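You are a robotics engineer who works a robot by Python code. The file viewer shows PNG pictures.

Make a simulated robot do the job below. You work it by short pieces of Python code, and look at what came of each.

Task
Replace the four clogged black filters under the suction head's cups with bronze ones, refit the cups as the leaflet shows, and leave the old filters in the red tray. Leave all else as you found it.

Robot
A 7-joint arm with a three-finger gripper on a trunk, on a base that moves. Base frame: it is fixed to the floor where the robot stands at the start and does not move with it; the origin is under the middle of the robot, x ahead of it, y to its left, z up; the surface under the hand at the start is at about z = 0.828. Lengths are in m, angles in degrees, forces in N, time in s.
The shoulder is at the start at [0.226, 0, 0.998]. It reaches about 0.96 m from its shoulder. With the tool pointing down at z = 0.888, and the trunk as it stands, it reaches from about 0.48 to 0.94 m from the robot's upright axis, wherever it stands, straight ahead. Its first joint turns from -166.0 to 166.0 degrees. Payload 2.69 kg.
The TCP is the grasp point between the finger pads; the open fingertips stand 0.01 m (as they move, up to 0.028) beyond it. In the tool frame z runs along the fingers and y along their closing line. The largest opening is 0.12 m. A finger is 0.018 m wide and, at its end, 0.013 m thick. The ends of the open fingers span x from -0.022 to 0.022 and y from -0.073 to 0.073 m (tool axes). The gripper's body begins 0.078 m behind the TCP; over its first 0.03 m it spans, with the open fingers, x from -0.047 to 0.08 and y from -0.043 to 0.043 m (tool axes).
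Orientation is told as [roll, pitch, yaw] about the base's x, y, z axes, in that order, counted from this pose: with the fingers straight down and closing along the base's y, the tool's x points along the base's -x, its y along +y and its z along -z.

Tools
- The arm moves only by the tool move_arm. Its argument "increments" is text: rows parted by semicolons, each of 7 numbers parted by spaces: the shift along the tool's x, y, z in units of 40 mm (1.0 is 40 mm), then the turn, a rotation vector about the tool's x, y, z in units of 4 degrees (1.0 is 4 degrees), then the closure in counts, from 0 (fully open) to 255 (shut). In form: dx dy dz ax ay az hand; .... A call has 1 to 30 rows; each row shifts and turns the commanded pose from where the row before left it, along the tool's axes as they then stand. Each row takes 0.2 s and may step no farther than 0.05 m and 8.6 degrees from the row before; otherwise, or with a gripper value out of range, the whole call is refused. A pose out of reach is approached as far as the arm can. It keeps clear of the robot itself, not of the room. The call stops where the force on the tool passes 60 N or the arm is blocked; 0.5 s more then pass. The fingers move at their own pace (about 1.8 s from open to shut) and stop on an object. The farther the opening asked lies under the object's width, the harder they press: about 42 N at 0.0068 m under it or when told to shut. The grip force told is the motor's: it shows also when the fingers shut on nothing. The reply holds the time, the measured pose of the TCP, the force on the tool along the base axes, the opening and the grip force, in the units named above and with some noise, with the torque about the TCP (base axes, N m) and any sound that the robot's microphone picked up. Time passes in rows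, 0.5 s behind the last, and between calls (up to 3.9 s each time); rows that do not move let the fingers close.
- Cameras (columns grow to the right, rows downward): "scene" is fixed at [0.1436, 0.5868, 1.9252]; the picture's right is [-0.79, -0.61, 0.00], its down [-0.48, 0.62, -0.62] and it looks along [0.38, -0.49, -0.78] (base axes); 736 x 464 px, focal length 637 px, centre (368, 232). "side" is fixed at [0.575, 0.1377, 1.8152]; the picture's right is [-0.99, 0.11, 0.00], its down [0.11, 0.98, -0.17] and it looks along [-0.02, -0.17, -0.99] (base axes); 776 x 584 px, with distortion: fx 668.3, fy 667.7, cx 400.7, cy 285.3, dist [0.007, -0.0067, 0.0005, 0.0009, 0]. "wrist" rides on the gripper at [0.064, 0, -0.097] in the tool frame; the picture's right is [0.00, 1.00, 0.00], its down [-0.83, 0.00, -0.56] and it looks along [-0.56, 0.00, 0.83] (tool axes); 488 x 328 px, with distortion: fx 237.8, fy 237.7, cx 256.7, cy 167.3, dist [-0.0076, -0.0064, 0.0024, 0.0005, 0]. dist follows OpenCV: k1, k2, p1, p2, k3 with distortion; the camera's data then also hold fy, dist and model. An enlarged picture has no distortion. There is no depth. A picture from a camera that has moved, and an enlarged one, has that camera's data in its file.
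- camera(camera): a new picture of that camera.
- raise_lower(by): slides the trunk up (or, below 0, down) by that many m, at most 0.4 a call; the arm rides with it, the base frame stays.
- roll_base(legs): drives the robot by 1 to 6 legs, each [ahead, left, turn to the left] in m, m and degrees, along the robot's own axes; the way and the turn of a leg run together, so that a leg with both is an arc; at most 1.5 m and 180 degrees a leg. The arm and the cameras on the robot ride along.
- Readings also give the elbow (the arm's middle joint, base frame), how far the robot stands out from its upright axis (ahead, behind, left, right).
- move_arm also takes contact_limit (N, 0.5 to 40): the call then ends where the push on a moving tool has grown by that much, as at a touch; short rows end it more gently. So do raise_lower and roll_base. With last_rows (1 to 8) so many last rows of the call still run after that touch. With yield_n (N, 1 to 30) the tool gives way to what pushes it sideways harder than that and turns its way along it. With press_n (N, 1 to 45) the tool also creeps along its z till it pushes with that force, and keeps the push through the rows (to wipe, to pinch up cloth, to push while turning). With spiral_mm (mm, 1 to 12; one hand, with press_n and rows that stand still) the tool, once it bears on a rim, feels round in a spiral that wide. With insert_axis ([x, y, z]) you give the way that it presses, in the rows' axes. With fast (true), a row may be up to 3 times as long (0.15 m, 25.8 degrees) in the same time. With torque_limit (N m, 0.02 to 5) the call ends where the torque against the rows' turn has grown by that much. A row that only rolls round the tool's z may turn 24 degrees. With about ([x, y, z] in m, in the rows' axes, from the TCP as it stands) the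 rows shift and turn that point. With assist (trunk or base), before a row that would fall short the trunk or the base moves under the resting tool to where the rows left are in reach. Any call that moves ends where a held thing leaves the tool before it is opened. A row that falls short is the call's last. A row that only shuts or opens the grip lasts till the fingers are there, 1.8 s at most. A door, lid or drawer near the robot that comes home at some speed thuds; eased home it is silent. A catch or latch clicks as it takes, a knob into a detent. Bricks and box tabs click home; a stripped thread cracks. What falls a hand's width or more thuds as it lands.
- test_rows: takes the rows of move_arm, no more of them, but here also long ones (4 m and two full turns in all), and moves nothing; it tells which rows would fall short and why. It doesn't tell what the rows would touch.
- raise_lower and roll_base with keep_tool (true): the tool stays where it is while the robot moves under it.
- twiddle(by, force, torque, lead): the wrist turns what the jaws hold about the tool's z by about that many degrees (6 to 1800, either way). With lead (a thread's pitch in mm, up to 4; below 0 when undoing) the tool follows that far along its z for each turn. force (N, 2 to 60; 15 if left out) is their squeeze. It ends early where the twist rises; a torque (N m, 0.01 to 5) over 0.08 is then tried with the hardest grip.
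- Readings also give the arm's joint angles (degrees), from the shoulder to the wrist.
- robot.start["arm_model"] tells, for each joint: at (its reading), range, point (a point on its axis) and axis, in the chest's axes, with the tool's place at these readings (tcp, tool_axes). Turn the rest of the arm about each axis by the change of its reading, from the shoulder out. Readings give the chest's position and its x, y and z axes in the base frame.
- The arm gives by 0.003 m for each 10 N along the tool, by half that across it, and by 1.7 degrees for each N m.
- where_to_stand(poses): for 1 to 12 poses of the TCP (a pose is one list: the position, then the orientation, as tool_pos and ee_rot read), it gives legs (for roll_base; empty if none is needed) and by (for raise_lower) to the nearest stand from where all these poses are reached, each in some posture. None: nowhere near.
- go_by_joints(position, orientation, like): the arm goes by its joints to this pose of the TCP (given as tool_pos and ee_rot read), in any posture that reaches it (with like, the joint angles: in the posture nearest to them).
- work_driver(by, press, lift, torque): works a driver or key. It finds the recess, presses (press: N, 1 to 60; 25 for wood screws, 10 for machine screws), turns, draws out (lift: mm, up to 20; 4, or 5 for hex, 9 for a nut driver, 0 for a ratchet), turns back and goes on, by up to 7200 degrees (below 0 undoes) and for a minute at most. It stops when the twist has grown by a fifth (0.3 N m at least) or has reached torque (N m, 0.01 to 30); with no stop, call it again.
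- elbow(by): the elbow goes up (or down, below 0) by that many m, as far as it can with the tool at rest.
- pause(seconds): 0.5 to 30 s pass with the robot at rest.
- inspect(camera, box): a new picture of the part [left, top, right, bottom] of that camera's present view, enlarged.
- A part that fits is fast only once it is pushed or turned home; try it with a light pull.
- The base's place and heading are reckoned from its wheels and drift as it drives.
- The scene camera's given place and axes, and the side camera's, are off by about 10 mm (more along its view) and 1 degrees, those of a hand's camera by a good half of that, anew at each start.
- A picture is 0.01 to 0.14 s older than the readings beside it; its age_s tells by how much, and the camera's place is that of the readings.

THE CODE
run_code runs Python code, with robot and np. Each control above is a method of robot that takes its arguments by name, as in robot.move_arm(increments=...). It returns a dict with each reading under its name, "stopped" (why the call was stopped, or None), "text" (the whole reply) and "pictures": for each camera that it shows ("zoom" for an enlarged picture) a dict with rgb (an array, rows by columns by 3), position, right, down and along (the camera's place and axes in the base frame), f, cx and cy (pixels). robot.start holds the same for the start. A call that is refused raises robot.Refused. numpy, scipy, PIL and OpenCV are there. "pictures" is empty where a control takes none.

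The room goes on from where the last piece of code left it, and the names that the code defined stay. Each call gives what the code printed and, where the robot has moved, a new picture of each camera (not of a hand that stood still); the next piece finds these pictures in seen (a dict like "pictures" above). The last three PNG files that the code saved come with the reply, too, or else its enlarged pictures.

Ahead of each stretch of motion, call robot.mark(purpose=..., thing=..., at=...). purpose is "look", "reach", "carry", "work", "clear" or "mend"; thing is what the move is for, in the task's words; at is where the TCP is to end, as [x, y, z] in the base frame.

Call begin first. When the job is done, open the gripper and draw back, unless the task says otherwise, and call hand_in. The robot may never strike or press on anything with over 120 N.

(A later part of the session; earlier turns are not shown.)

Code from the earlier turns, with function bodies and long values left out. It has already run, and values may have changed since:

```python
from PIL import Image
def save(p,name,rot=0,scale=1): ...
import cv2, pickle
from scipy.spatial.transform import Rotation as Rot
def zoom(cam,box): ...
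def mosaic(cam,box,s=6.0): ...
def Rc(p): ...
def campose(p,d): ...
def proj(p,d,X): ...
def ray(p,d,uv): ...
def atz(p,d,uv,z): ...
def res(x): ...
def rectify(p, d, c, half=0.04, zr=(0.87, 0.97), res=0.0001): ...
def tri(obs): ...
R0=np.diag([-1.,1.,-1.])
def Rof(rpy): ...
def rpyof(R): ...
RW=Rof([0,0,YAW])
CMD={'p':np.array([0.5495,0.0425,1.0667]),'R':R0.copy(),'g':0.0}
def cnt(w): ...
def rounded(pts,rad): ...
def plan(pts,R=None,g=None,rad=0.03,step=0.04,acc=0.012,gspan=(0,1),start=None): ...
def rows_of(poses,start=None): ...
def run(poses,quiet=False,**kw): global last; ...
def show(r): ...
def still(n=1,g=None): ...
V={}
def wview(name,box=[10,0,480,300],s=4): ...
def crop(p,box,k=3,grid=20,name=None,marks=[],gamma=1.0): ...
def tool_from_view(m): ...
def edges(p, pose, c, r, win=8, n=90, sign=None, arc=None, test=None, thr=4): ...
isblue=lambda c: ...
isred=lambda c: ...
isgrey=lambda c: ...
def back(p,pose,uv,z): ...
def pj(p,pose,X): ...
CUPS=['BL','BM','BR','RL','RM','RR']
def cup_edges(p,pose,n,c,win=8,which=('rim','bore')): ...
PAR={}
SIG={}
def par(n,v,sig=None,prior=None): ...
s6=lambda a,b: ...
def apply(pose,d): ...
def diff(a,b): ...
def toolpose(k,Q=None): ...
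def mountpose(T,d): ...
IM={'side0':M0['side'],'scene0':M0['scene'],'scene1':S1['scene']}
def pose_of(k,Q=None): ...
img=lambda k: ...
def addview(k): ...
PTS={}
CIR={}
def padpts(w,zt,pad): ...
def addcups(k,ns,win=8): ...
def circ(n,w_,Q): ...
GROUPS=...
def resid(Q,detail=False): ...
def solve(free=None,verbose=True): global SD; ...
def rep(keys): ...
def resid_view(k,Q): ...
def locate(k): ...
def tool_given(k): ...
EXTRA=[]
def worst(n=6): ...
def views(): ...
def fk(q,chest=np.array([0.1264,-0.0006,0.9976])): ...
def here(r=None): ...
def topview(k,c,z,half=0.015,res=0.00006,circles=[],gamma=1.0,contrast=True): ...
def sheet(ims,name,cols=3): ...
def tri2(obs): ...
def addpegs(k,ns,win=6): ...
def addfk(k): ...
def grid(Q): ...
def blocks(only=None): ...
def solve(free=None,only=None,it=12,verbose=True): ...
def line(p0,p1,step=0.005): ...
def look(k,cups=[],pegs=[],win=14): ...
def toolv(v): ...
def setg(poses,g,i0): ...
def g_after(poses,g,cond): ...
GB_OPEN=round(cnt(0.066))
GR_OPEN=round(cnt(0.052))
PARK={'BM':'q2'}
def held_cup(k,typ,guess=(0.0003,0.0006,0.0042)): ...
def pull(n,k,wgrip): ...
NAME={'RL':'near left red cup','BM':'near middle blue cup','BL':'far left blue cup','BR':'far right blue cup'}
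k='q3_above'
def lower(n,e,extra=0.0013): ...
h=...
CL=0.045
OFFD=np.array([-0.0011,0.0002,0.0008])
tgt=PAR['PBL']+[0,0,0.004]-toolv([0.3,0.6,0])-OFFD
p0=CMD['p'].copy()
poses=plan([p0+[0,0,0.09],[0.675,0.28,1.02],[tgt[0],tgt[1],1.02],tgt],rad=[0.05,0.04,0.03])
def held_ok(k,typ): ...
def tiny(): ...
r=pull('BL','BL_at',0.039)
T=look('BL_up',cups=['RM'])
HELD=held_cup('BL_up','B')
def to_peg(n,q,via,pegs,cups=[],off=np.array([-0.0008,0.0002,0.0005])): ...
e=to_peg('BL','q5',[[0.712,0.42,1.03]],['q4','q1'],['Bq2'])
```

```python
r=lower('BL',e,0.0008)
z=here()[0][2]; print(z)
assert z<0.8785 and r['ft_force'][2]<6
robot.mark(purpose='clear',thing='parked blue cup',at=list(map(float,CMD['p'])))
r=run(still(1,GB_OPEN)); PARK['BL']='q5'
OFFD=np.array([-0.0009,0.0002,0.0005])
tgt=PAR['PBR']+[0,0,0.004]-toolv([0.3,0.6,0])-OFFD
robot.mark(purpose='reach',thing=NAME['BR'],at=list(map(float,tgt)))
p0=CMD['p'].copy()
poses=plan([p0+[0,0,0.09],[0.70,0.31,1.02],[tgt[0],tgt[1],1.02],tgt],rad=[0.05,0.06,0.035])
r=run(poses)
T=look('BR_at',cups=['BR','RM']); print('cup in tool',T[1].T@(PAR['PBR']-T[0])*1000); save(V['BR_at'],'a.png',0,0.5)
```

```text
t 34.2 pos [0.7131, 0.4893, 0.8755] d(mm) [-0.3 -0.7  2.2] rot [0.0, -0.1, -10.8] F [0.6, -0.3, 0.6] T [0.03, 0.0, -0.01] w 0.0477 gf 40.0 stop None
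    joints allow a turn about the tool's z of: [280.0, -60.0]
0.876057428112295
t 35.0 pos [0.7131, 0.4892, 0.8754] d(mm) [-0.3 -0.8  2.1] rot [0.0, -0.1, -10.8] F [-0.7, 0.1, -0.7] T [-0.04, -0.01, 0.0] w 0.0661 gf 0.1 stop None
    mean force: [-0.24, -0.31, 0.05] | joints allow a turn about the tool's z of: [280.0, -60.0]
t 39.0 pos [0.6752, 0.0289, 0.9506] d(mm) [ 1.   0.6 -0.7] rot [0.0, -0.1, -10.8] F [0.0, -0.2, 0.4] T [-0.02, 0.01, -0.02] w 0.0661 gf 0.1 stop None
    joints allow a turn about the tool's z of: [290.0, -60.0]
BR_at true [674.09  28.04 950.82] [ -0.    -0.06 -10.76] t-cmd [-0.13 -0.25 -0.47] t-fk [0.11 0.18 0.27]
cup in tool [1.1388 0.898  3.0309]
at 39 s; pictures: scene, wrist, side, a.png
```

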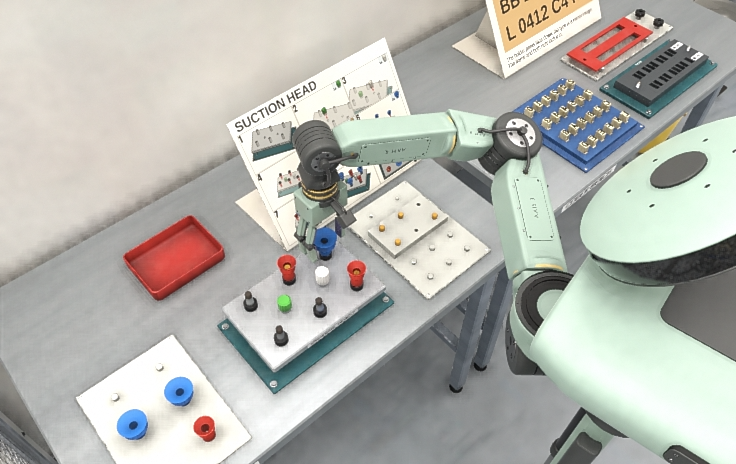

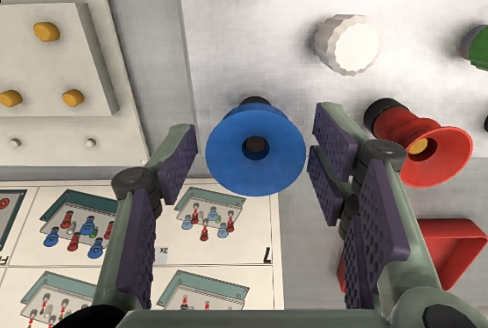

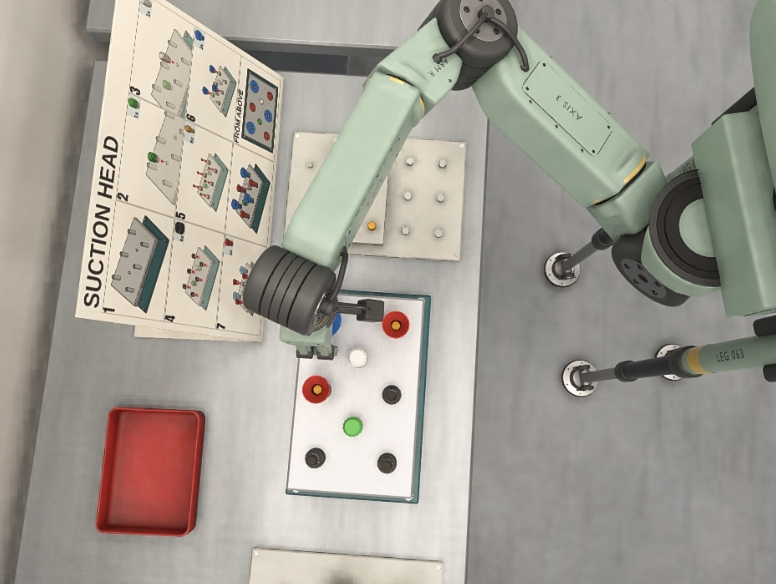

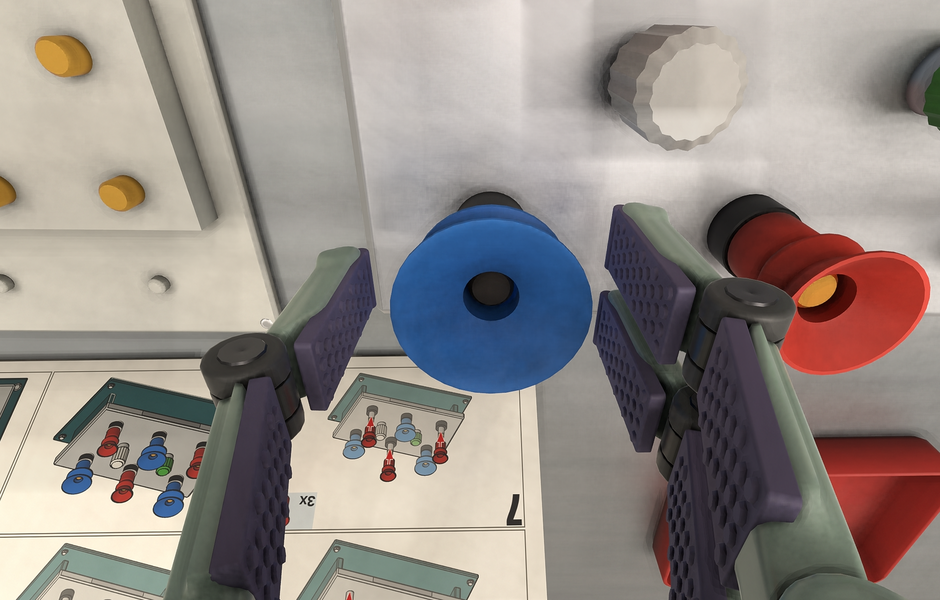

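```python
def pull(n,k,wgrip,gain=0.6):
    T=toolpose(k); d=(PAR['P'+n]-toolv([0.2,0.6,0])-T[0])*gain; d[2]=0
    p0=CMD['p']+d; g=round(cnt(wgrip))
    robot.mark(purpose='reach',thing=NAME[n],at=list(map(float,p0)))
    r=run([(p0,RW,g),(p0,RW,g)])
    robot.mark(purpose='work',thing='pull the '+NAME[n]+' off its stem',at=list(map(float,p0+[0,0,0.039])))
    return run([(p0+[0,0,z/1000],RW,g) for z in [2,5,9,14,19,24,29,34,39]],contact_limit=32)
IM['sc3']=mosaic('scene',[105,355,235,460])
par('PBq5',PAR['Pq5']+[0,0,CL]); par('PRq3',PAR['Pq3']+[0,0,CL]); GROUPS.append(['Bq2','Bq5','Rq3'])
addcups('sc3',['Bq2','Bq5','Rq3'],8); solve(); rep(['PBq2','PBq5','PRq3','Pq2','Pq5','Pq3','mount'])
r=pull('BR','BR_at',0.039)
assert r['stopped'] is None and 'pop' in r['text'] and 0.045<r['width']<0.051
T=look('BR_up',cups=['RM']); HELD=held_cup('BR_up','B')
e=to_peg('BR','q1',[[0.765,0.31,1.03]],['q4'],[],off=np.array([-0.0005,0.0002,0.0005]))
```

```text
cost 203.6 n 5044 step 0.004
PBq2 [696.75 401.07 871.79] [] sd [0.33 0.24 0.74]
PBq5 [713.29 490.52 871.73] [] sd [0.39 0.27 0.79]
PRq3 [613.63 418.6  871.75] [] sd [0.35 0.25 0.79]
Pq2 [695.94 402.05 826.81] [] sd [0.34 0.25 0.75]
Pq5 [712.99 490.49 826.84] [] sd [0.36 0.27 0.76]
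Pq3 [612.44 418.15 826.84] [] sd [0.33 0.25 0.75]
mount [-0.17  1.39  0.06] [ 0.1   0.79 -0.18] sd [0.1  0.35 0.65]
t 40.4 pos [0.6733, 0.0293, 0.9519] d(mm) [-0.4  0.7  0.6] rot [0.0, -0.1, -10.8] F [0.2, 0.5, 1.4] T [0.03, 0.0, -0.07] w 0.0474 gf 40.6 stop None
    joints allow a turn about the tool's z of: [290.0, -60.0]
t 42.6 pos [0.6753, 0.0298, 0.9915] d(mm) [1.6 1.2 1.2] rot [0.0, -0.1, -10.8] F [-0.4, -0.1, -0.1] T [0.02, 0.02, -0.03] w 0.0474 gf 40.5 stop None
    joints allow a turn about the tool's z of: [290.0, -60.0] | heard: pop
BR_up true [673.95  29.31 990.6 ] [ -0.02  -0.07 -10.8 ] t-cmd [0.26 0.74 0.3 ] t-fk [0.62 0.42 0.19]
BR_up held rim [-0.08  0.65  3.82] bottom [ 0.01  0.68 49.82] 60 60 rms 0.37
t 46.1 pos [0.7783, 0.3852, 0.894] d(mm) [-1.5  0.1  0.9] rot [0.1, -0.1, -10.8] F [-0.1, 0.0, -0.6] T [-0.01, 0.02, -0.04] w 0.047 gf 38.5 stop None
    joints allow a turn about the tool's z of: [290.0, -60.0]
q1_above q4 27; q1_above q4 27; q1_above true [778.79 385.2  894.54] [  0.1   -0.09 -10.83] t-cmd [-1.02  0.12  1.44] t-fk [0.38 0.78 0.31]
q1_above held rim [-0.1   0.55  1.22] bottom [ 0.11 -4.23 46.97] 17 51 rms 0.31
cup bottom - peg [-0.436  -0.0102 18.938 ]
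elbow [0.5681, 0.0954, 1.0795]
at 46 s; pictures: scene, wrist, side, a.png
```

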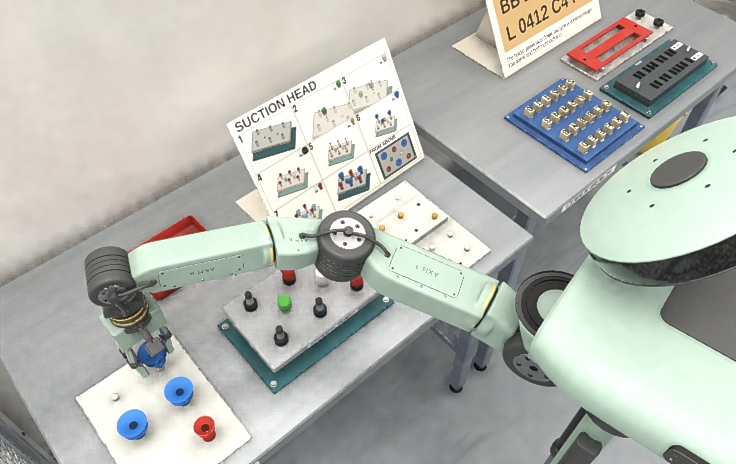

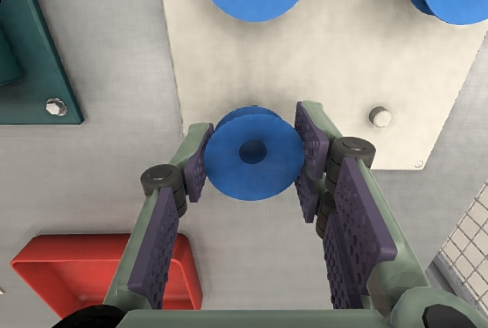

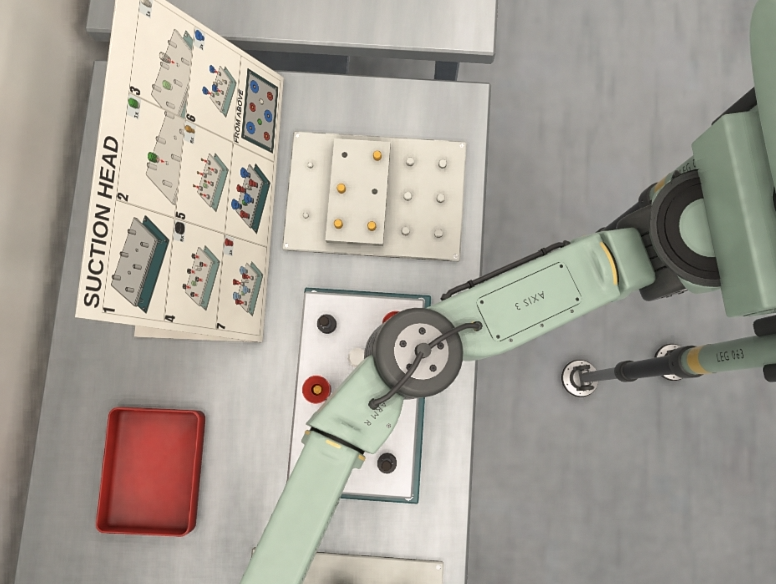

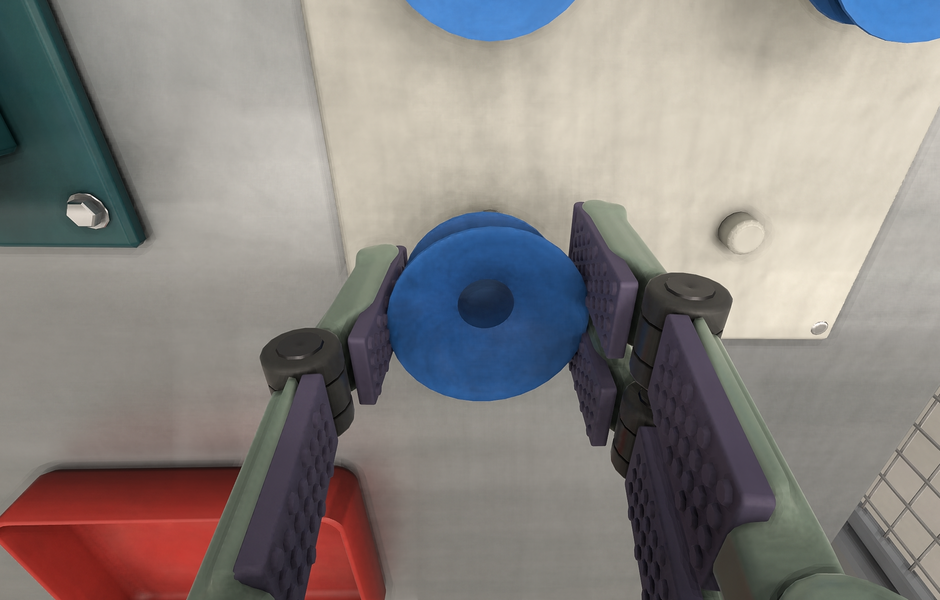

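```python
print(last['text'])
IM['sd4']=mosaic('side',[285,290,440,500]); IM['sc4']=mosaic('scene',[110,270,330,420])
e=cup_edges(IM['sd4'],pose_of('sd4'),'RM',PAR['PRM'],win=6); X=back(IM['sd4'],pose_of('sd4'),e['rim'],PAR['PRM'][2]); 
def fitc(X):
    A=np.c_[2*X[:,:2],np.ones(len(X))]; s=np.linalg.lstsq(A,(X[:,:2]**2).sum(1),rcond=None)[0]; return s[:2],np.sqrt(s[2]+s[0]**2+s[1]**2)
print('RM now',(fitc(X)[0]-PAR['PRM'][:2])*1000,fitc(X)[1])
save(IM['sd4'],'a.png',0,0.6); save(IM['sc4'],'b.png',0,0.9)
m=wview('q1_above2'); addview('q1_above2'); 
h=held_cup('q1_above2','B',guess=(0,0.0005,0.0012))
pose=mountpose((np.zeros(3),R0),PAR['mount']); n_=(h[1]-h[0])/0.046; a=np.cross(n_,[1,0,0]); a/=np.linalg.norm(a); b=np.cross(n_,a); t=np.linspace(0,2*np.pi,72)[:,None]
mk=[pj(m,pose,(h[0]+n_*d_+r_*(a*np.cos(t)+b*np.sin(t)))@R0) for d_,r_ in [(0,0.025),(0.01,0.0075),(0.0205,0.022),(0.045,0.012)]]
crop(m,[720,380,1240,840],2,0,'c.png',marks=mk,gamma=0.7); None
```

```text
t: 46.1
tool_pos: [0.7783, 0.3852, 0.894]
ee_rot: [0.1, -0.1, -10.8]
ft_force: [-0.1, 0.0, -0.6]
ft_torque: [-0.01, 0.02, -0.04]
width: 0.047
grasp_force: 38.5
joint angles: [-10.3, 102.9, -91.9, 48.2, -79.2, 97.1, -110.2]
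elbow: [0.5681, 0.0954, 1.0795]
joints allow a turn about the tool's z of: [290.0, -60.0]
trunk travel left (down, up): [-0.575, 0.038]
robot x, y, heading: [0.001, -0.0041, -0.0]
stands out: [0.828, 0.306, 0.435, 0.306]
chest position: [0.1258, -0.0007, 0.9986]
chest axes: [[1.0, 0.0, 0.0], [0.0, 1.0, 0.0001], [0.0, -0.0001, 1.0]]
RM now [0.0024 0.009 ] 0.017953516441821873
q1_above2 held rim [-0.11  0.53  1.27] bottom [ 0.03 -4.18 47.03] 16 51 rms 0.38
at 46 s; pictures: a.png, b.png, c.png
```

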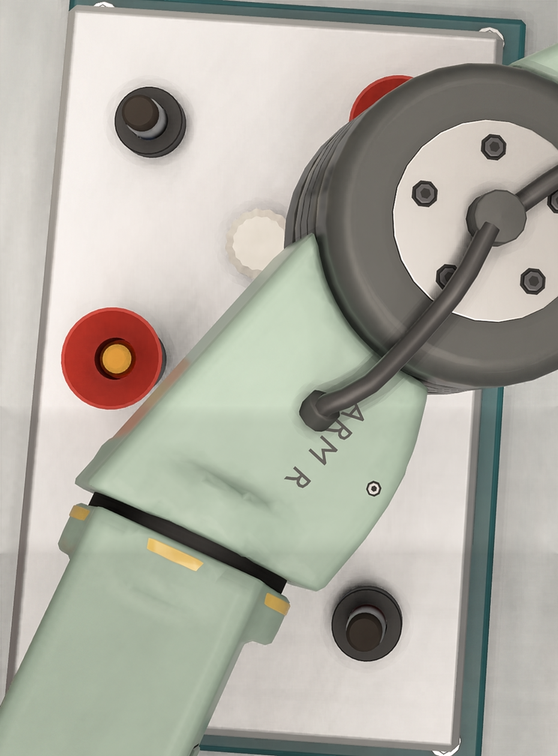

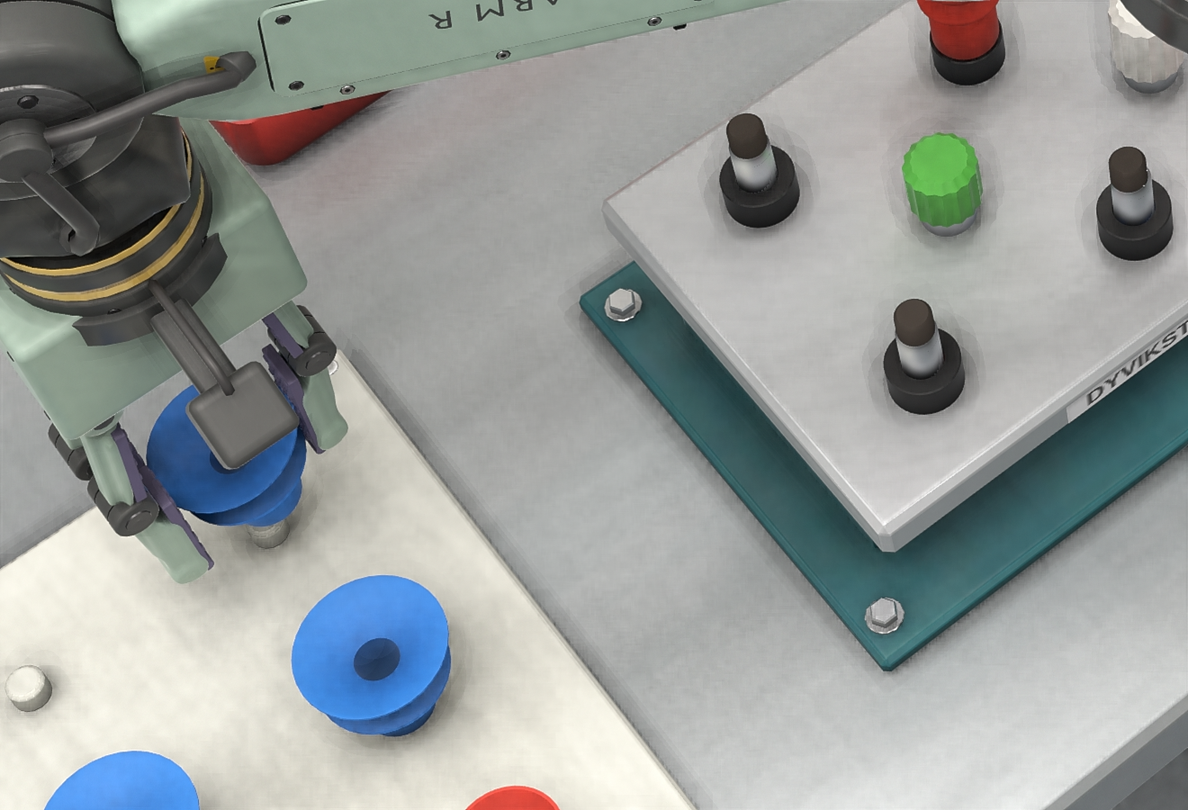

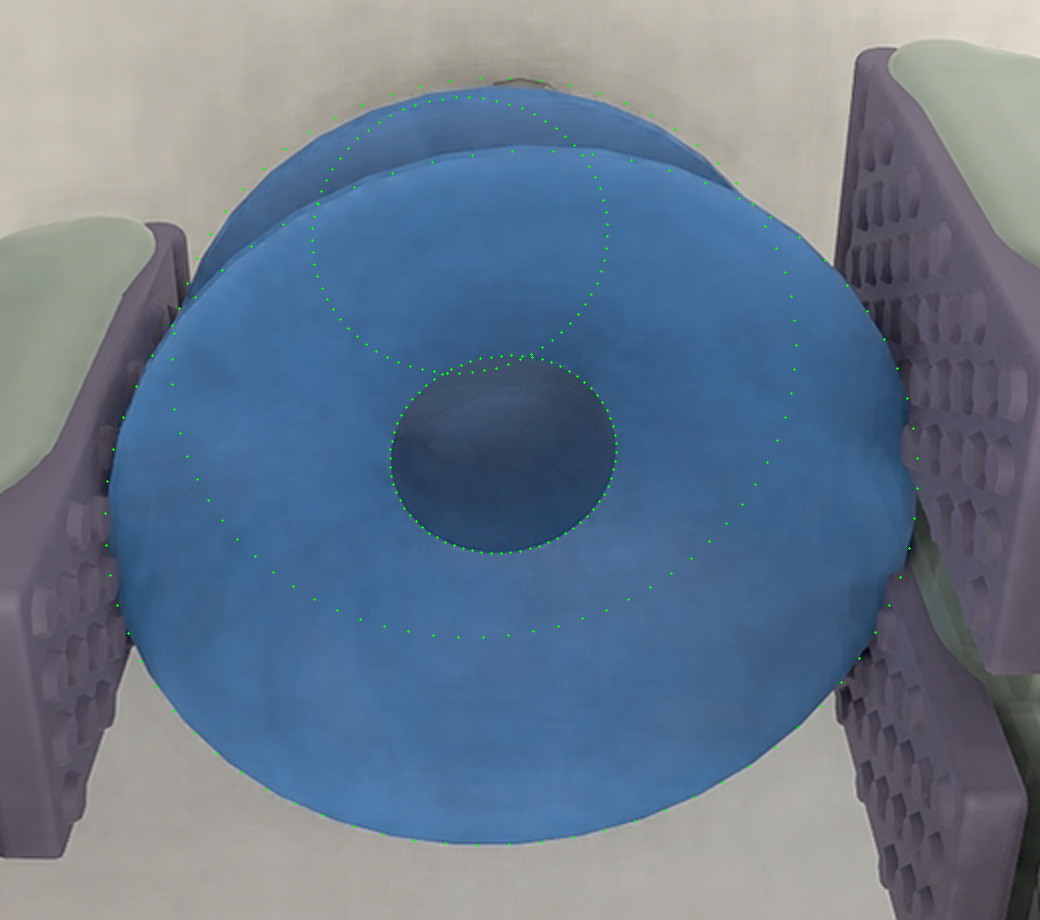

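```python
def align_R(n_tool,Ract,Rcmd):
    a=Ract@n_tool; ax=np.cross(a,[0,0,-1.]); an=np.arcsin(np.linalg.norm(ax)); return Rot.from_rotvec(ax/np.linalg.norm(ax)*an).as_matrix()
del V['q1_above2']; PAR.pop('Tq1_above2'); SIG.pop('Tq1_above2')
T=toolpose('q1_above'); n_=(h[1]-h[0])/0.046; bot=h[0]+n_*CL; Q=align_R(n_,T[1],CMD['R'])
want=PAR['Pq1']+[0,0,0.013]-Q@T[1]@bot; tgt=CMD['p']+(want-T[0]); print((want-T[0])*1000,rpyof(Q@CMD['R']))
robot.mark(purpose='mend',thing='stand the tilted blue cup upright over its parking peg',at=list(map(float,tgt)))
r=run(plan([tgt],R=Q@CMD['R'],acc=0.002))
T=look('q1_b',pegs=['q4'],win=8); h=held_cup('q1_b','B',guess=(0,0.0005,0.0012)); n_=(h[1]-h[0])/0.046; bot=h[0]+n_*CL
e=T[0]+T[1]@bot-PAR['Pq1']; print('axis',T[1]@n_,'bottom-peg',e*1000); tiny()
```

```text
[ 0.406   0.1235 -8.5463] [  5.782   -0.0759 -11.0038]
t 47.3 pos [0.7805, 0.3857, 0.8858] d(mm) [0.3 0.5 1.2] rot [5.8, 0.0, -11.0] F [-0.8, 0.3, -0.5] T [-0.02, 0.01, -0.04] w 0.047 gf 38.1 stop None
    joints allow a turn about the tool's z of: [290.0, -60.0]
q1_b q4 27; q1_b q4 27; q1_b true [780.52 385.53 885.53] [  5.77  -0.1  -10.91] t-cmd [0.3  0.32 0.97] t-fk [0.64 0.37 0.42]
q1_b held rim [-0.16  0.49  1.32] bottom [ 0.01 -4.07 47.09] 16 45 rms 0.31
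axis [-0.0016  0.0018 -1.    ] bottom-peg [ 1.2939  0.2373 12.4889]
at 47 s; pictures: scene, wrist, side, x.png
```

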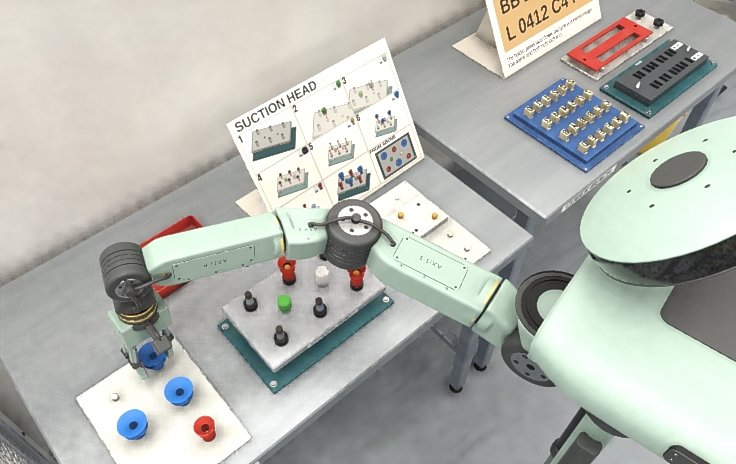

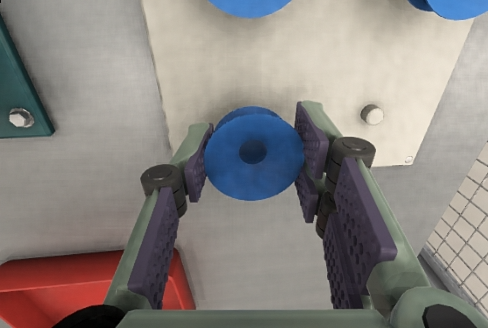

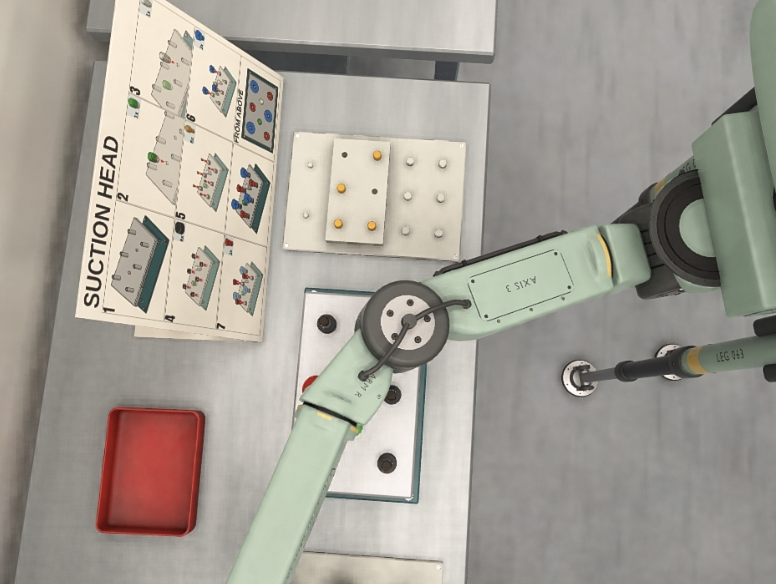

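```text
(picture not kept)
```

```python
r=lower('BR',e*[0.6,0.6,1],0.0008)
T=look('q1_down',pegs=['q4'],win=8); print('bottom-peg',(T[0]+T[1]@bot-PAR['Pq1'])*1000)
ims=[rectify(img(k),None,None) if False else None for k in []]
def sideview(k,c,half=0.02,zr=(0.88,0.945),res=0.0001):
    p=img(k); pose=pose_of(k); h=np.array(c[:2])-pose[0][:2]; h/=np.linalg.norm(h); u=np.array([h[1],-h[0],0])
    us=np.arange(-half,half,res); zs=np.arange(zr[1],zr[0],-res); U,Z=np.meshgrid(us,zs); X=np.array([c[0],c[1],0])+U[...,None]*u+Z[...,None]*np.array([0,0,1])
    uv=pj(p,pose,X.reshape(-1,3)).reshape(*U.shape,2).astype(np.float32)
    im=np.ascontiguousarray((255*(cv2.remap(np.asarray(p['rgb']),uv[...,0],uv[...,1],cv2.INTER_CUBIC)/255.)**0.55).astype(np.uint8))
    def put(cc,r_,col=(0,255,0)):
        t=np.linspace(0,2*np.pi,40,endpoint=False); Y=np.c_[cc[0]+r_*np.cos(t),cc[1]+r_*np.sin(t),np.full(40,cc[2])]-pose[0]; h3=np.r_[h,0]
        Y=pose[0]+Y*(((np.array([c[0],c[1],0])-pose[0])@h3)/(Y@h3))[:,None]
        for y in Y: cv2.circle(im,(int(round(((y-np.array([c[0],c[1],0]))@u+half)/res)),int(round((zr[1]-y[2])/res))),1,col,-1)
    return im,put
out=[]
for k,n in [('RL_at','BM'),('RL_up','BM'),('sc4','RL'),('sc4','BL')]:
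    c=PAR['P'+n]; im,put=sideview(k,c,zr=(0.868,0.948))
    put(c-[0,0,0.015],0.005); put(c-[0,0,0.016],0.006); put(c-[0,0,0.025],0.006,(255,0,0)); put(c-[0,0,0.026],0.007,(255,255,0)); put(c-[0,0,0.0455],0.013,(0,255,255)); put(c-[0,0,0.0575],0.013,(0,255,255)); out.append(im)
sheet(out,'a.png',4)
```

```text
t 48.6 pos [0.7792, 0.3861, 0.8721] d(mm) [-0.2  1.   0.8] rot [5.8, -0.2, -10.8] F [0.7, 0.3, 2.1] T [0.05, -0.07, 0.0] w 0.047 gf 38.7 stop None
    joints allow a turn about the tool's z of: [280.0, -60.0]
q1_down q4 27; q1_down q4 27; q1_down true [779.25 385.77 872.62] [  5.93  -0.21 -10.87] t-cmd [-0.2   0.7   1.35] t-fk [0.45 0.89 0.06]
bottom-peg [ 0.1342  0.5833 -0.4205]
at 49 s; pictures: scene, wrist, side, a.png
```

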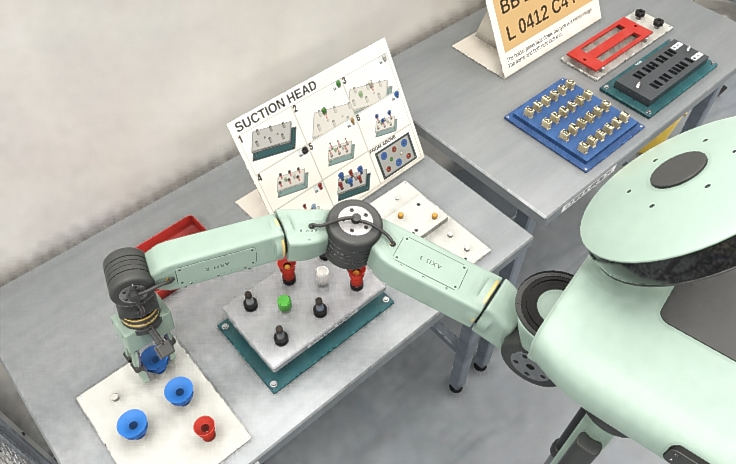

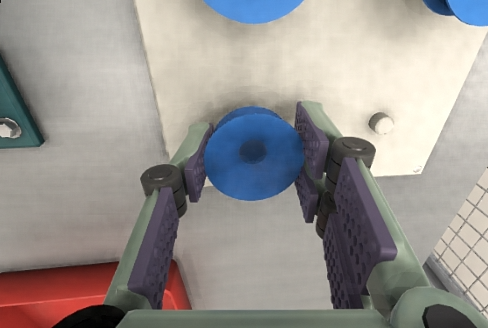

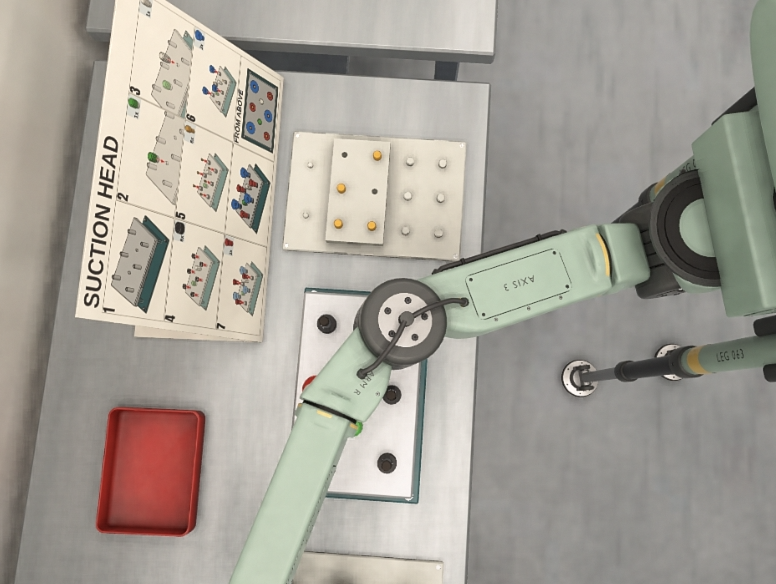

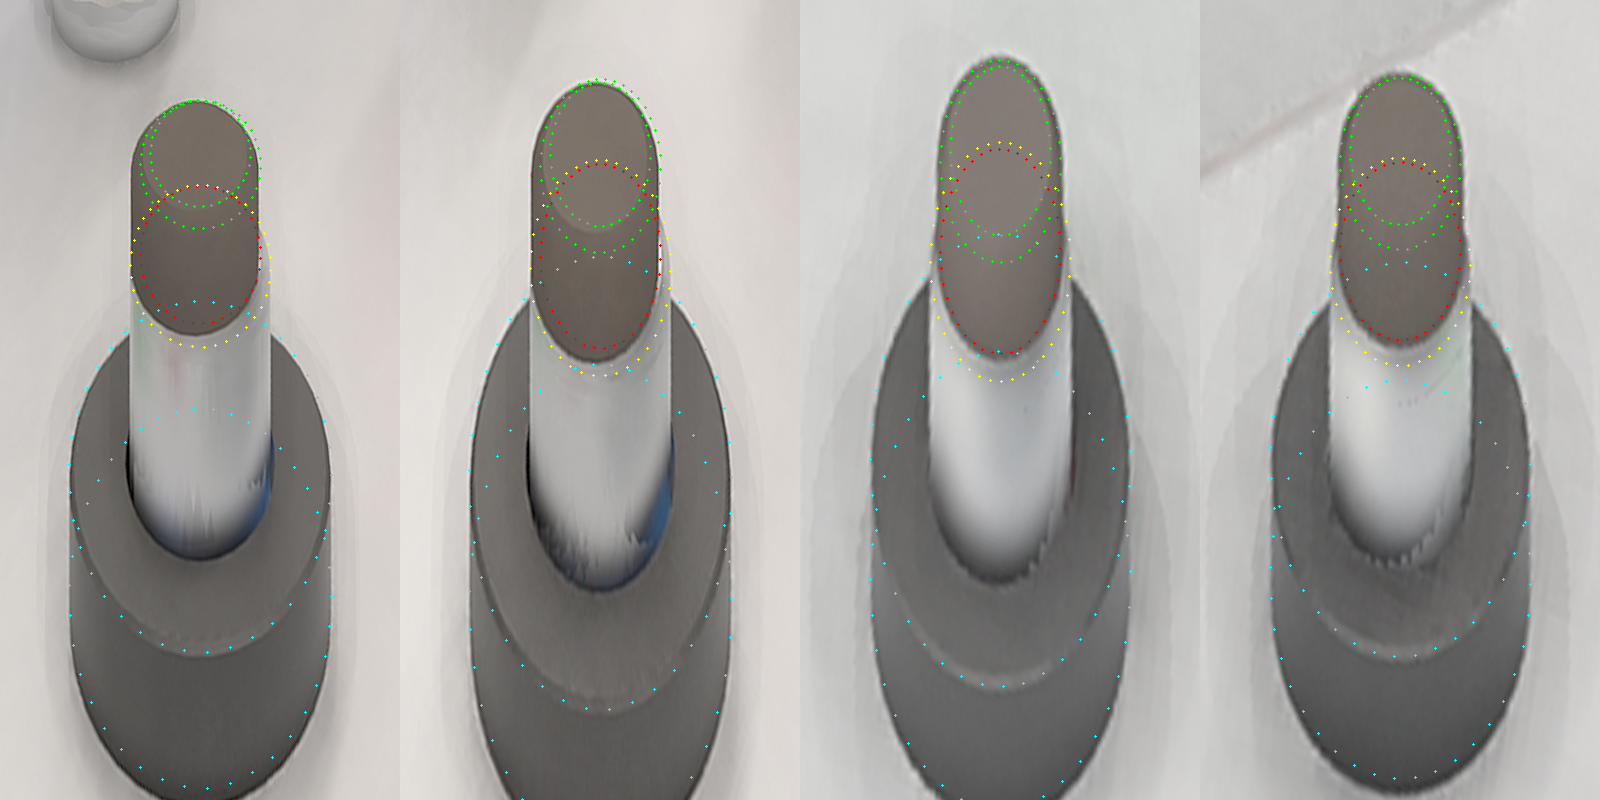

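```python
IDT=(np.zeros(3),R0)
def padfit(k,show_=None,z0=None):
    # fit the tips' z from the tip edges (silhouette at the top of each pad)
    p=img(k); pose=mountpose(IDT,PAR['mount']); w=p['read']['width']; z0=z0 or 0.0275
    return [pj(p,pose,padpts(w,z,PAR['pad'])@R0) for z in [z0]]
ims=[]
for k,z0 in [('RL_up',0.028),('BM_up',0.0275)]:
    ims.append(crop(V[k],[740,380,1220,620],2,20,marks=padfit(k,z0=z0),gamma=0.6))
sheet(ims,'a.png',1)
print(PAR['ztBM_above'],PAR['ztstart'])
# tray rim corners
for nm,o in {'near right':[('scene0',(552,247)),('BL_at',(577,672))],'far right':[('scene0',(433,128)),('BL_at',(598,819))],'far left':[('scene0',(192,277)),('BL_at',(908,818))]}.items():
    print(nm,tri2([(k,np.array(uv)/(0.6 if k=='scene0' else 0.7)) for k,uv in o]))
IM['sdT']=mosaic('side',[85,395,215,545],4)
im=topview('sdT',[0.945,0.197],0.852,0.11,0.0003,contrast=False); Image.fromarray(im).save('b.png')
```

```text
[0.0251] [0.01]
near right (array([0.8683, 0.1293, 0.8571]), [array([ 0.6, -0.6]), array([ 0.9, -0.3])])
far right (array([0.9937, 0.1068, 0.8518]), [array([ 3.1, -3. ]), array([ 4. , -1.4])])
far left (array([1.0138, 0.2712, 0.8585]), [array([ 0.3, -1.3]), array([ 0.8, -1. ])])
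at 49 s; pictures: a.png, b.png
```

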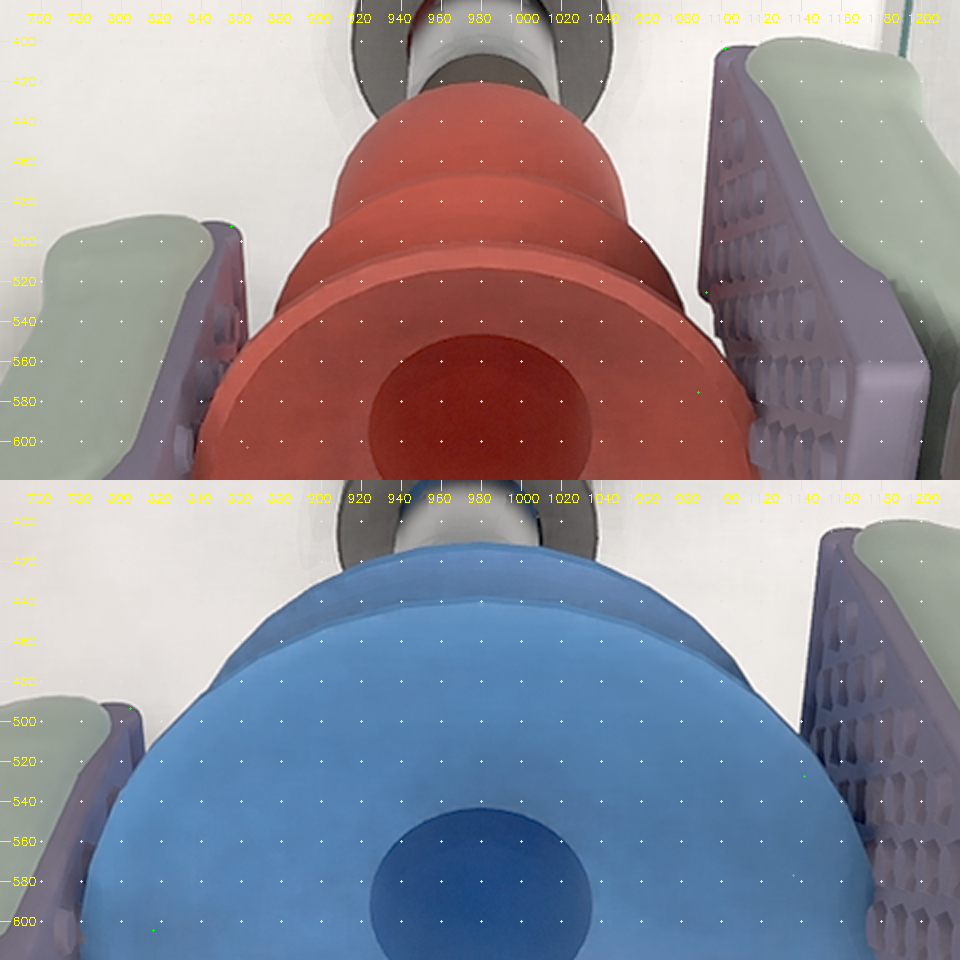

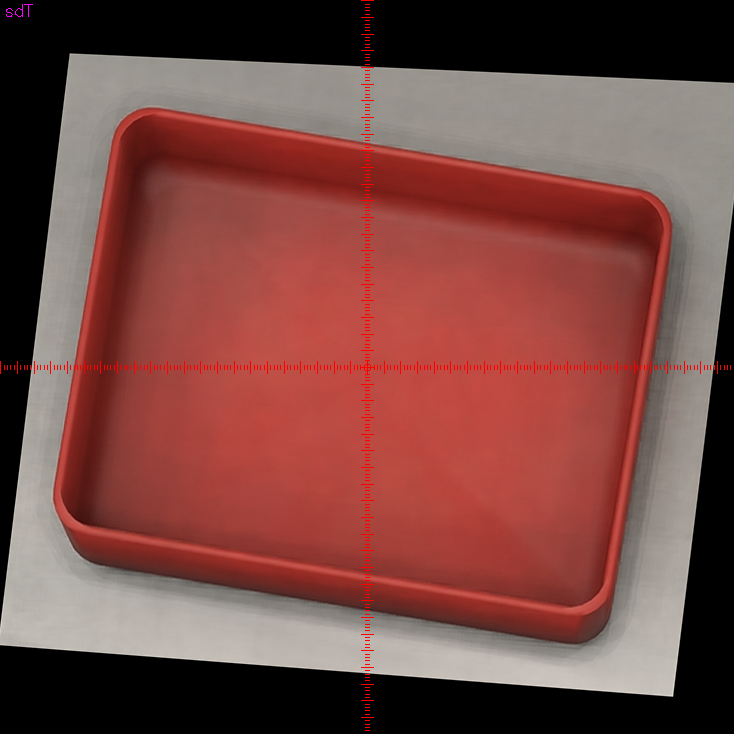

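```python
robot.mark(purpose='clear',thing='parked blue cup',at=list(map(float,CMD['p'])))
r=run(still(1,GB_OPEN)); PARK['BR']='q1'
par('ring',[0.013],[0.0001])
for n in CUPS: par('Pg'+n,PAR['P'+n]-[0,0,0.059])
GROUPS.append(['g'+n for n in CUPS])
isdark=lambda c:c.max()<95 and c.max()<c.min()*1.6+8
def addrings(k,ns,win=6):
    CIR.setdefault(k,{})
    for n in ns:
        e=edges(img(k),pose_of(k),PAR['Pg'+n],0.013,win=win,n=90,sign=1,arc=(100,180),test=lambda a,b:isdark(a) and isgrey(b),thr=6)
        if len(e)>=12: CIR[k][('g'+n,'ring')]=e
for k,ns in {'scene0':['BL','BM','RL','RM','RR','BR'],'start':['BM','BR','RM','RR'],'BM_above':['RL','RM','RR'],'BM_up':['BM','RL','RR'],'RL_at':['BM','RL','BL'],'RL_up':['BM','RL','RR'],'BL_at':['RM','BL'],'BL_up':['BL','RM'],'BR_up':['BR','RM'],'BR_at':['RM','BR'],'sc4':['BL','RL','BM']}.items(): addrings(k,ns,8)
solve(); worst(); rep(['Pg'+n for n in CUPS]+['P'+n for n in CUPS]+['ring','mount','fkoff']); FKOFF=PAR['fkoff']
def look(k,cups=[],pegs=[],rings=[],win=10,extra=None):
    m=wview(k); addview(k); addfk(k); solve(['T'+k],[k],verbose=False)
    if cups or pegs or rings or extra:
        for w_ in (win,4):
            CIR[k]={}; addcups(k,cups,w_); addpegs(k,pegs,w_); addrings(k,rings,w_)
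            if extra: extra(k,w_)
            solve(['T'+k],[k],verbose=False)
    T=toolpose(k); print(k,{a:len(b) for a,b in CIR.get(k,{}).items()}); print('   true',np.round(T[0]*1000,2),np.round(rpyof(T[1]),2),'t-cmd',np.round((T[0]-CMD['p'])*1000,2),'t-fk',np.round((T[0]-here()[0])*1000,2),'sd',np.round(SD['T'+k][:3]*1000,2))
    return T
GF_OPEN=round(cnt(0.028)); GF_SHUT=round(cnt(0.003))
FNAME={'RL':'near left black filter','BM':'near middle black filter','BL':'far left black filter','BR':'far right black filter'}
stemtop=lambda n:PAR['P'+n]-[0,0,0.025]
tgt=stemtop('BL')+[0,0,0.0305]-toolv([0.2,1.0,0])-np.array([-0.0006,0.0001,0.0003])
robot.mark(purpose='reach',thing=FNAME['BL'],at=list(map(float,tgt)))
p0=CMD['p'].copy()
poses=plan([p0+[0,0,0.09],[0.735,0.28,1.005],[tgt[0],tgt[1],1.005],tgt],R=RW,rad=[0.05,0.04,0.025])
r=run(g_after(poses,GF_OPEN,lambda p:p[2]>0.915))
T=look('fBL_at',cups=['RM'],rings=['BL','RM']); print('stem top in tool',T[1].T@(stemtop('BL')-T[0])*1000)
pose=mountpose(IDT,PAR['mount']); crop(V['fBL_at'],[740,320,1220,720],2,0,'a.png',marks=padfit('fBL_at',z0=0.0283),gamma=0.6); None
```

```text
t 49.4 pos [0.7788, 0.3849, 0.8721] d(mm) [-0.6 -0.2  0.8] rot [5.9, -0.2, -10.8] F [0.1, 1.0, -0.5] T [-0.01, 0.0, 0.02] w 0.0656 gf 0.1 stop None
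    mean force: [0.21, 0.41, 0.89] | joints allow a turn about the tool's z of: [280.0, -60.0]
cost 230.7 n 6484 step 0.004
[(4.48, ('side0', 'RR', 'rim', 'rob')), (3.14, ('side0', 'BM', 'bore', 'rob')), (1.66, ('RL_up', 'RM', 'bore', 'rob')), (1.51, ('scene0', 'N1')), (1.51, ('BM_above', 'F1')), (1.47, ('scene0', 'NLs'))]
PgBL [707.25 206.22 888.64] [] sd [0.31 0.2  0.73]
PgBM [595.93 135.98 888.66] [] sd [0.31 0.21 0.72]
PgBR [673.13  29.42 888.64] [] sd [0.33 0.23 0.73]
PgRL [612.93 224.39 888.75] [] sd [0.3  0.2  0.72]
PgRM [690.22 117.82 888.54] [] sd [0.32 0.21 0.72]
PgRR [578.91  47.59 888.6 ] [] sd [0.32 0.23 0.72]
PBL [707.24 206.21 947.91] [] sd [0.31 0.2  0.71]
PBM [595.93 135.94 947.89] [] sd [0.3  0.21 0.71]
PBR [673.22  29.4  947.74] [] sd [0.32 0.23 0.71]
PRL [612.96 224.36 947.96] [] sd [0.3  0.2  0.71]
PRM [690.22 117.79 947.81] [] sd [0.31 0.21 0.71]
PRR [578.92  47.55 947.81] [] sd [0.32 0.23 0.71]
ring [12.97] [] sd [0.02]
mount [-0.17  1.35  0.18] [ 0.1   0.79 -0.18] sd [0.09 0.35 0.64]
fkoff [ 0.31 -0.48 -0.11] [] sd [0.21 0.21 0.21]
t 52.0 pos [0.7072, 0.206, 0.9532] d(mm) [-0.6  0.9  0.1] rot [0.2, 0.0, -10.9] F [-0.6, 0.1, 0.2] T [-0.03, -0.01, 0.03] w 0.0276 gf 0.1 stop None
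    joints allow a turn about the tool's z of: [280.0, -70.0]
fBL_at {('RM', 'rim'): 51, ('RM', 'bore'): 35, ('gBL', 'ring'): 39, ('gRM', 'ring'): 39}
   true [708.06 205.13 952.97] [  0.22   0.04 -10.96] t-cmd [ 0.21  0.04 -0.14] t-fk [0.65 0.02 0.37] sd [0.05 0.05 0.05]
stem top in tool [ 0.9877  0.7892 30.0593]
at 52 s; pictures: scene, wrist, side, a.png
```

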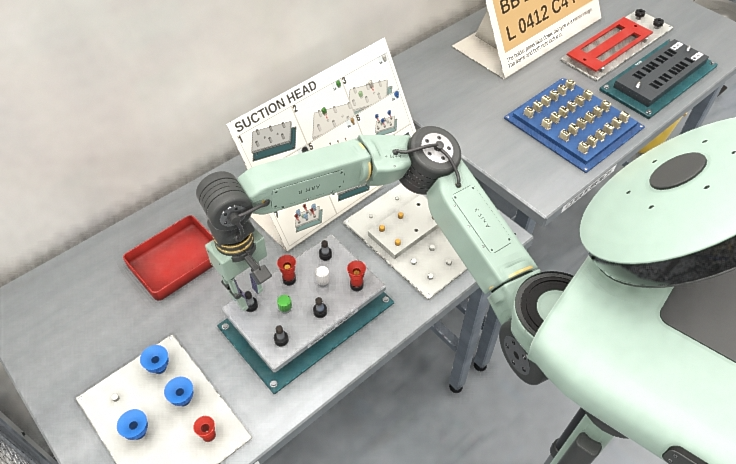

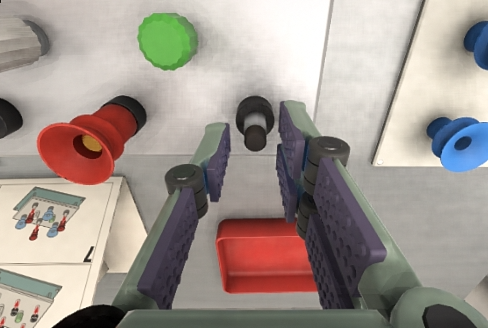

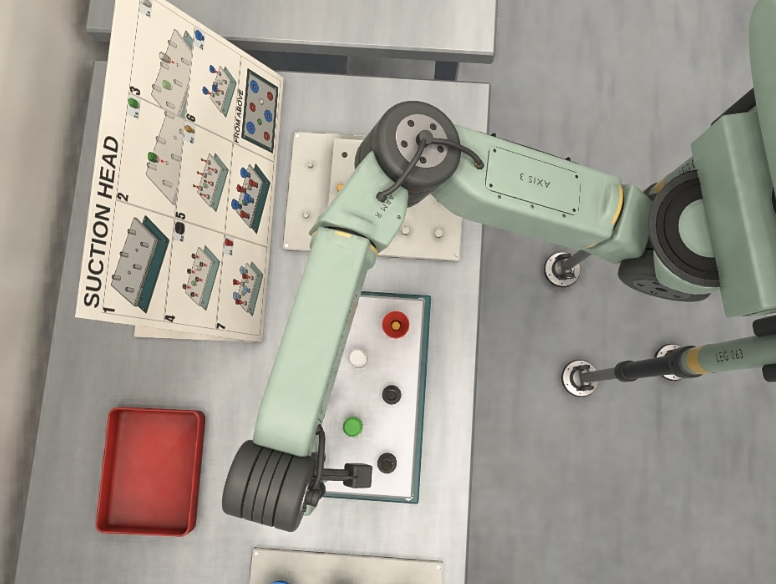

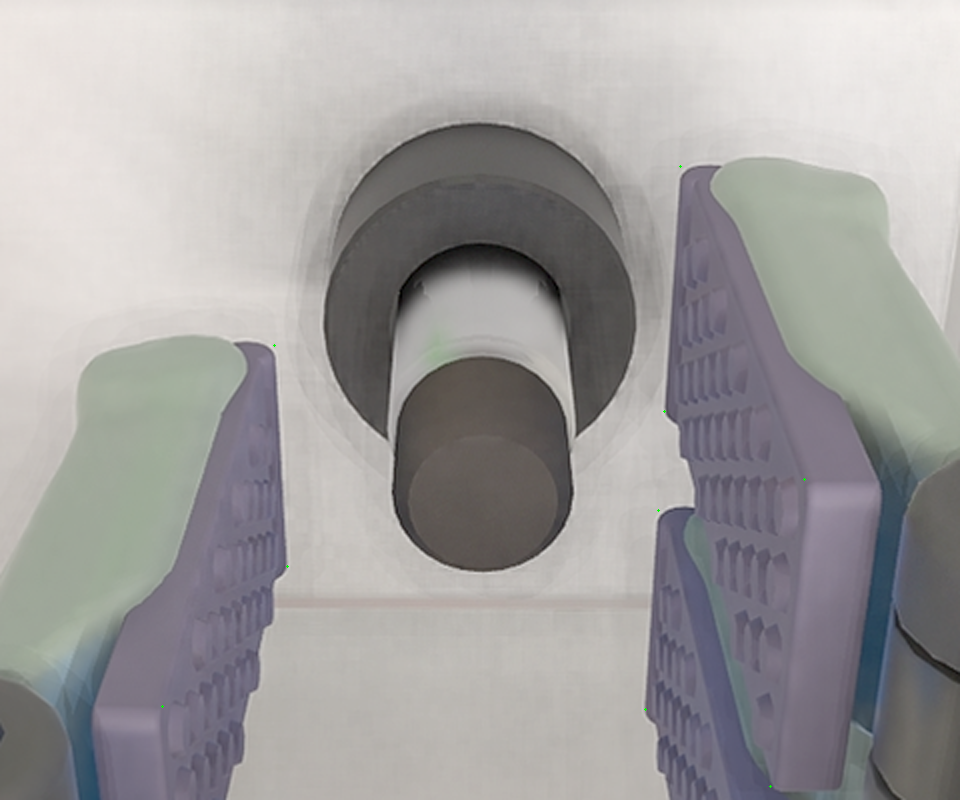

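```python
GF_SHUT=round(cnt(0.004))
def take(name,k,c,gain=0.6,up=(2,6,11,16,21,26),what='draw'):
    T=toolpose(k); d=(c-T[1]@np.array([0.0002,0.001,0.030])-T[0])*gain; d[2]=0
    if np.linalg.norm(d)<0.0003: d*=0
    p0=CMD['p']+d
    robot.mark(purpose='reach',thing=name,at=list(map(float,p0)))
    r=run([(p0,RW,GF_SHUT)]*2)
    if not(0.006<r['width']<0.0135): return r
    robot.mark(purpose='carry',thing=name,at=list(map(float,p0+[0,0,up[-1]/1000])))
    return run([(p0+[0,0,z/1000],RW,GF_SHUT) for z in up],contact_limit=20)
r=take(FNAME['BL'],'fBL_at',stemtop('BL'))
T=look('fBL_up',cups=['RM'],rings=['BL','RM'])
a=crop(V['fBL_up'],[800,240,1160,680],2,0,marks=padfit('fBL_up',z0=0.0275),gamma=0.6)
z=zoom('scene',[220,260,280,320]); b=cv2.resize(np.asarray(z['rgb'])[:,136:600],(880,880),interpolation=cv2.INTER_CUBIC)
Image.fromarray(np.hstack([a,b])).save('a.png')
```

```text
t 53.2 pos [0.7071, 0.2062, 0.9532] d(mm) [-0.3  1.1  0.1] rot [0.2, 0.1, -10.9] F [-0.1, -0.4, -0.4] T [0.05, 0.01, -0.04] w 0.012 gf 29.6 stop None
    joints allow a turn about the tool's z of: [280.0, -70.0]
t 55.1 pos [0.7068, 0.2056, 0.9797] d(mm) [-0.6  0.5  0.6] rot [0.3, 0.0, -10.9] F [-0.1, 0.3, -0.2] T [0.01, 0.03, -0.01] w 0.0109 gf 41.5 stop None
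    joints allow a turn about the tool's z of: [280.0, -70.0]
fBL_up {('RM', 'rim'): 55, ('RM', 'bore'): 33, ('gBL', 'ring'): 39, ('gRM', 'ring'): 39}
   true [706.97 205.74 979.6 ] [  0.23  -0.03 -10.92] t-cmd [-0.39  0.68  0.49] t-fk [ 1.01 -0.18 -0.04] sd [0.07 0.07 0.06]
at 55 s; pictures: scene, wrist, side, a.png
```

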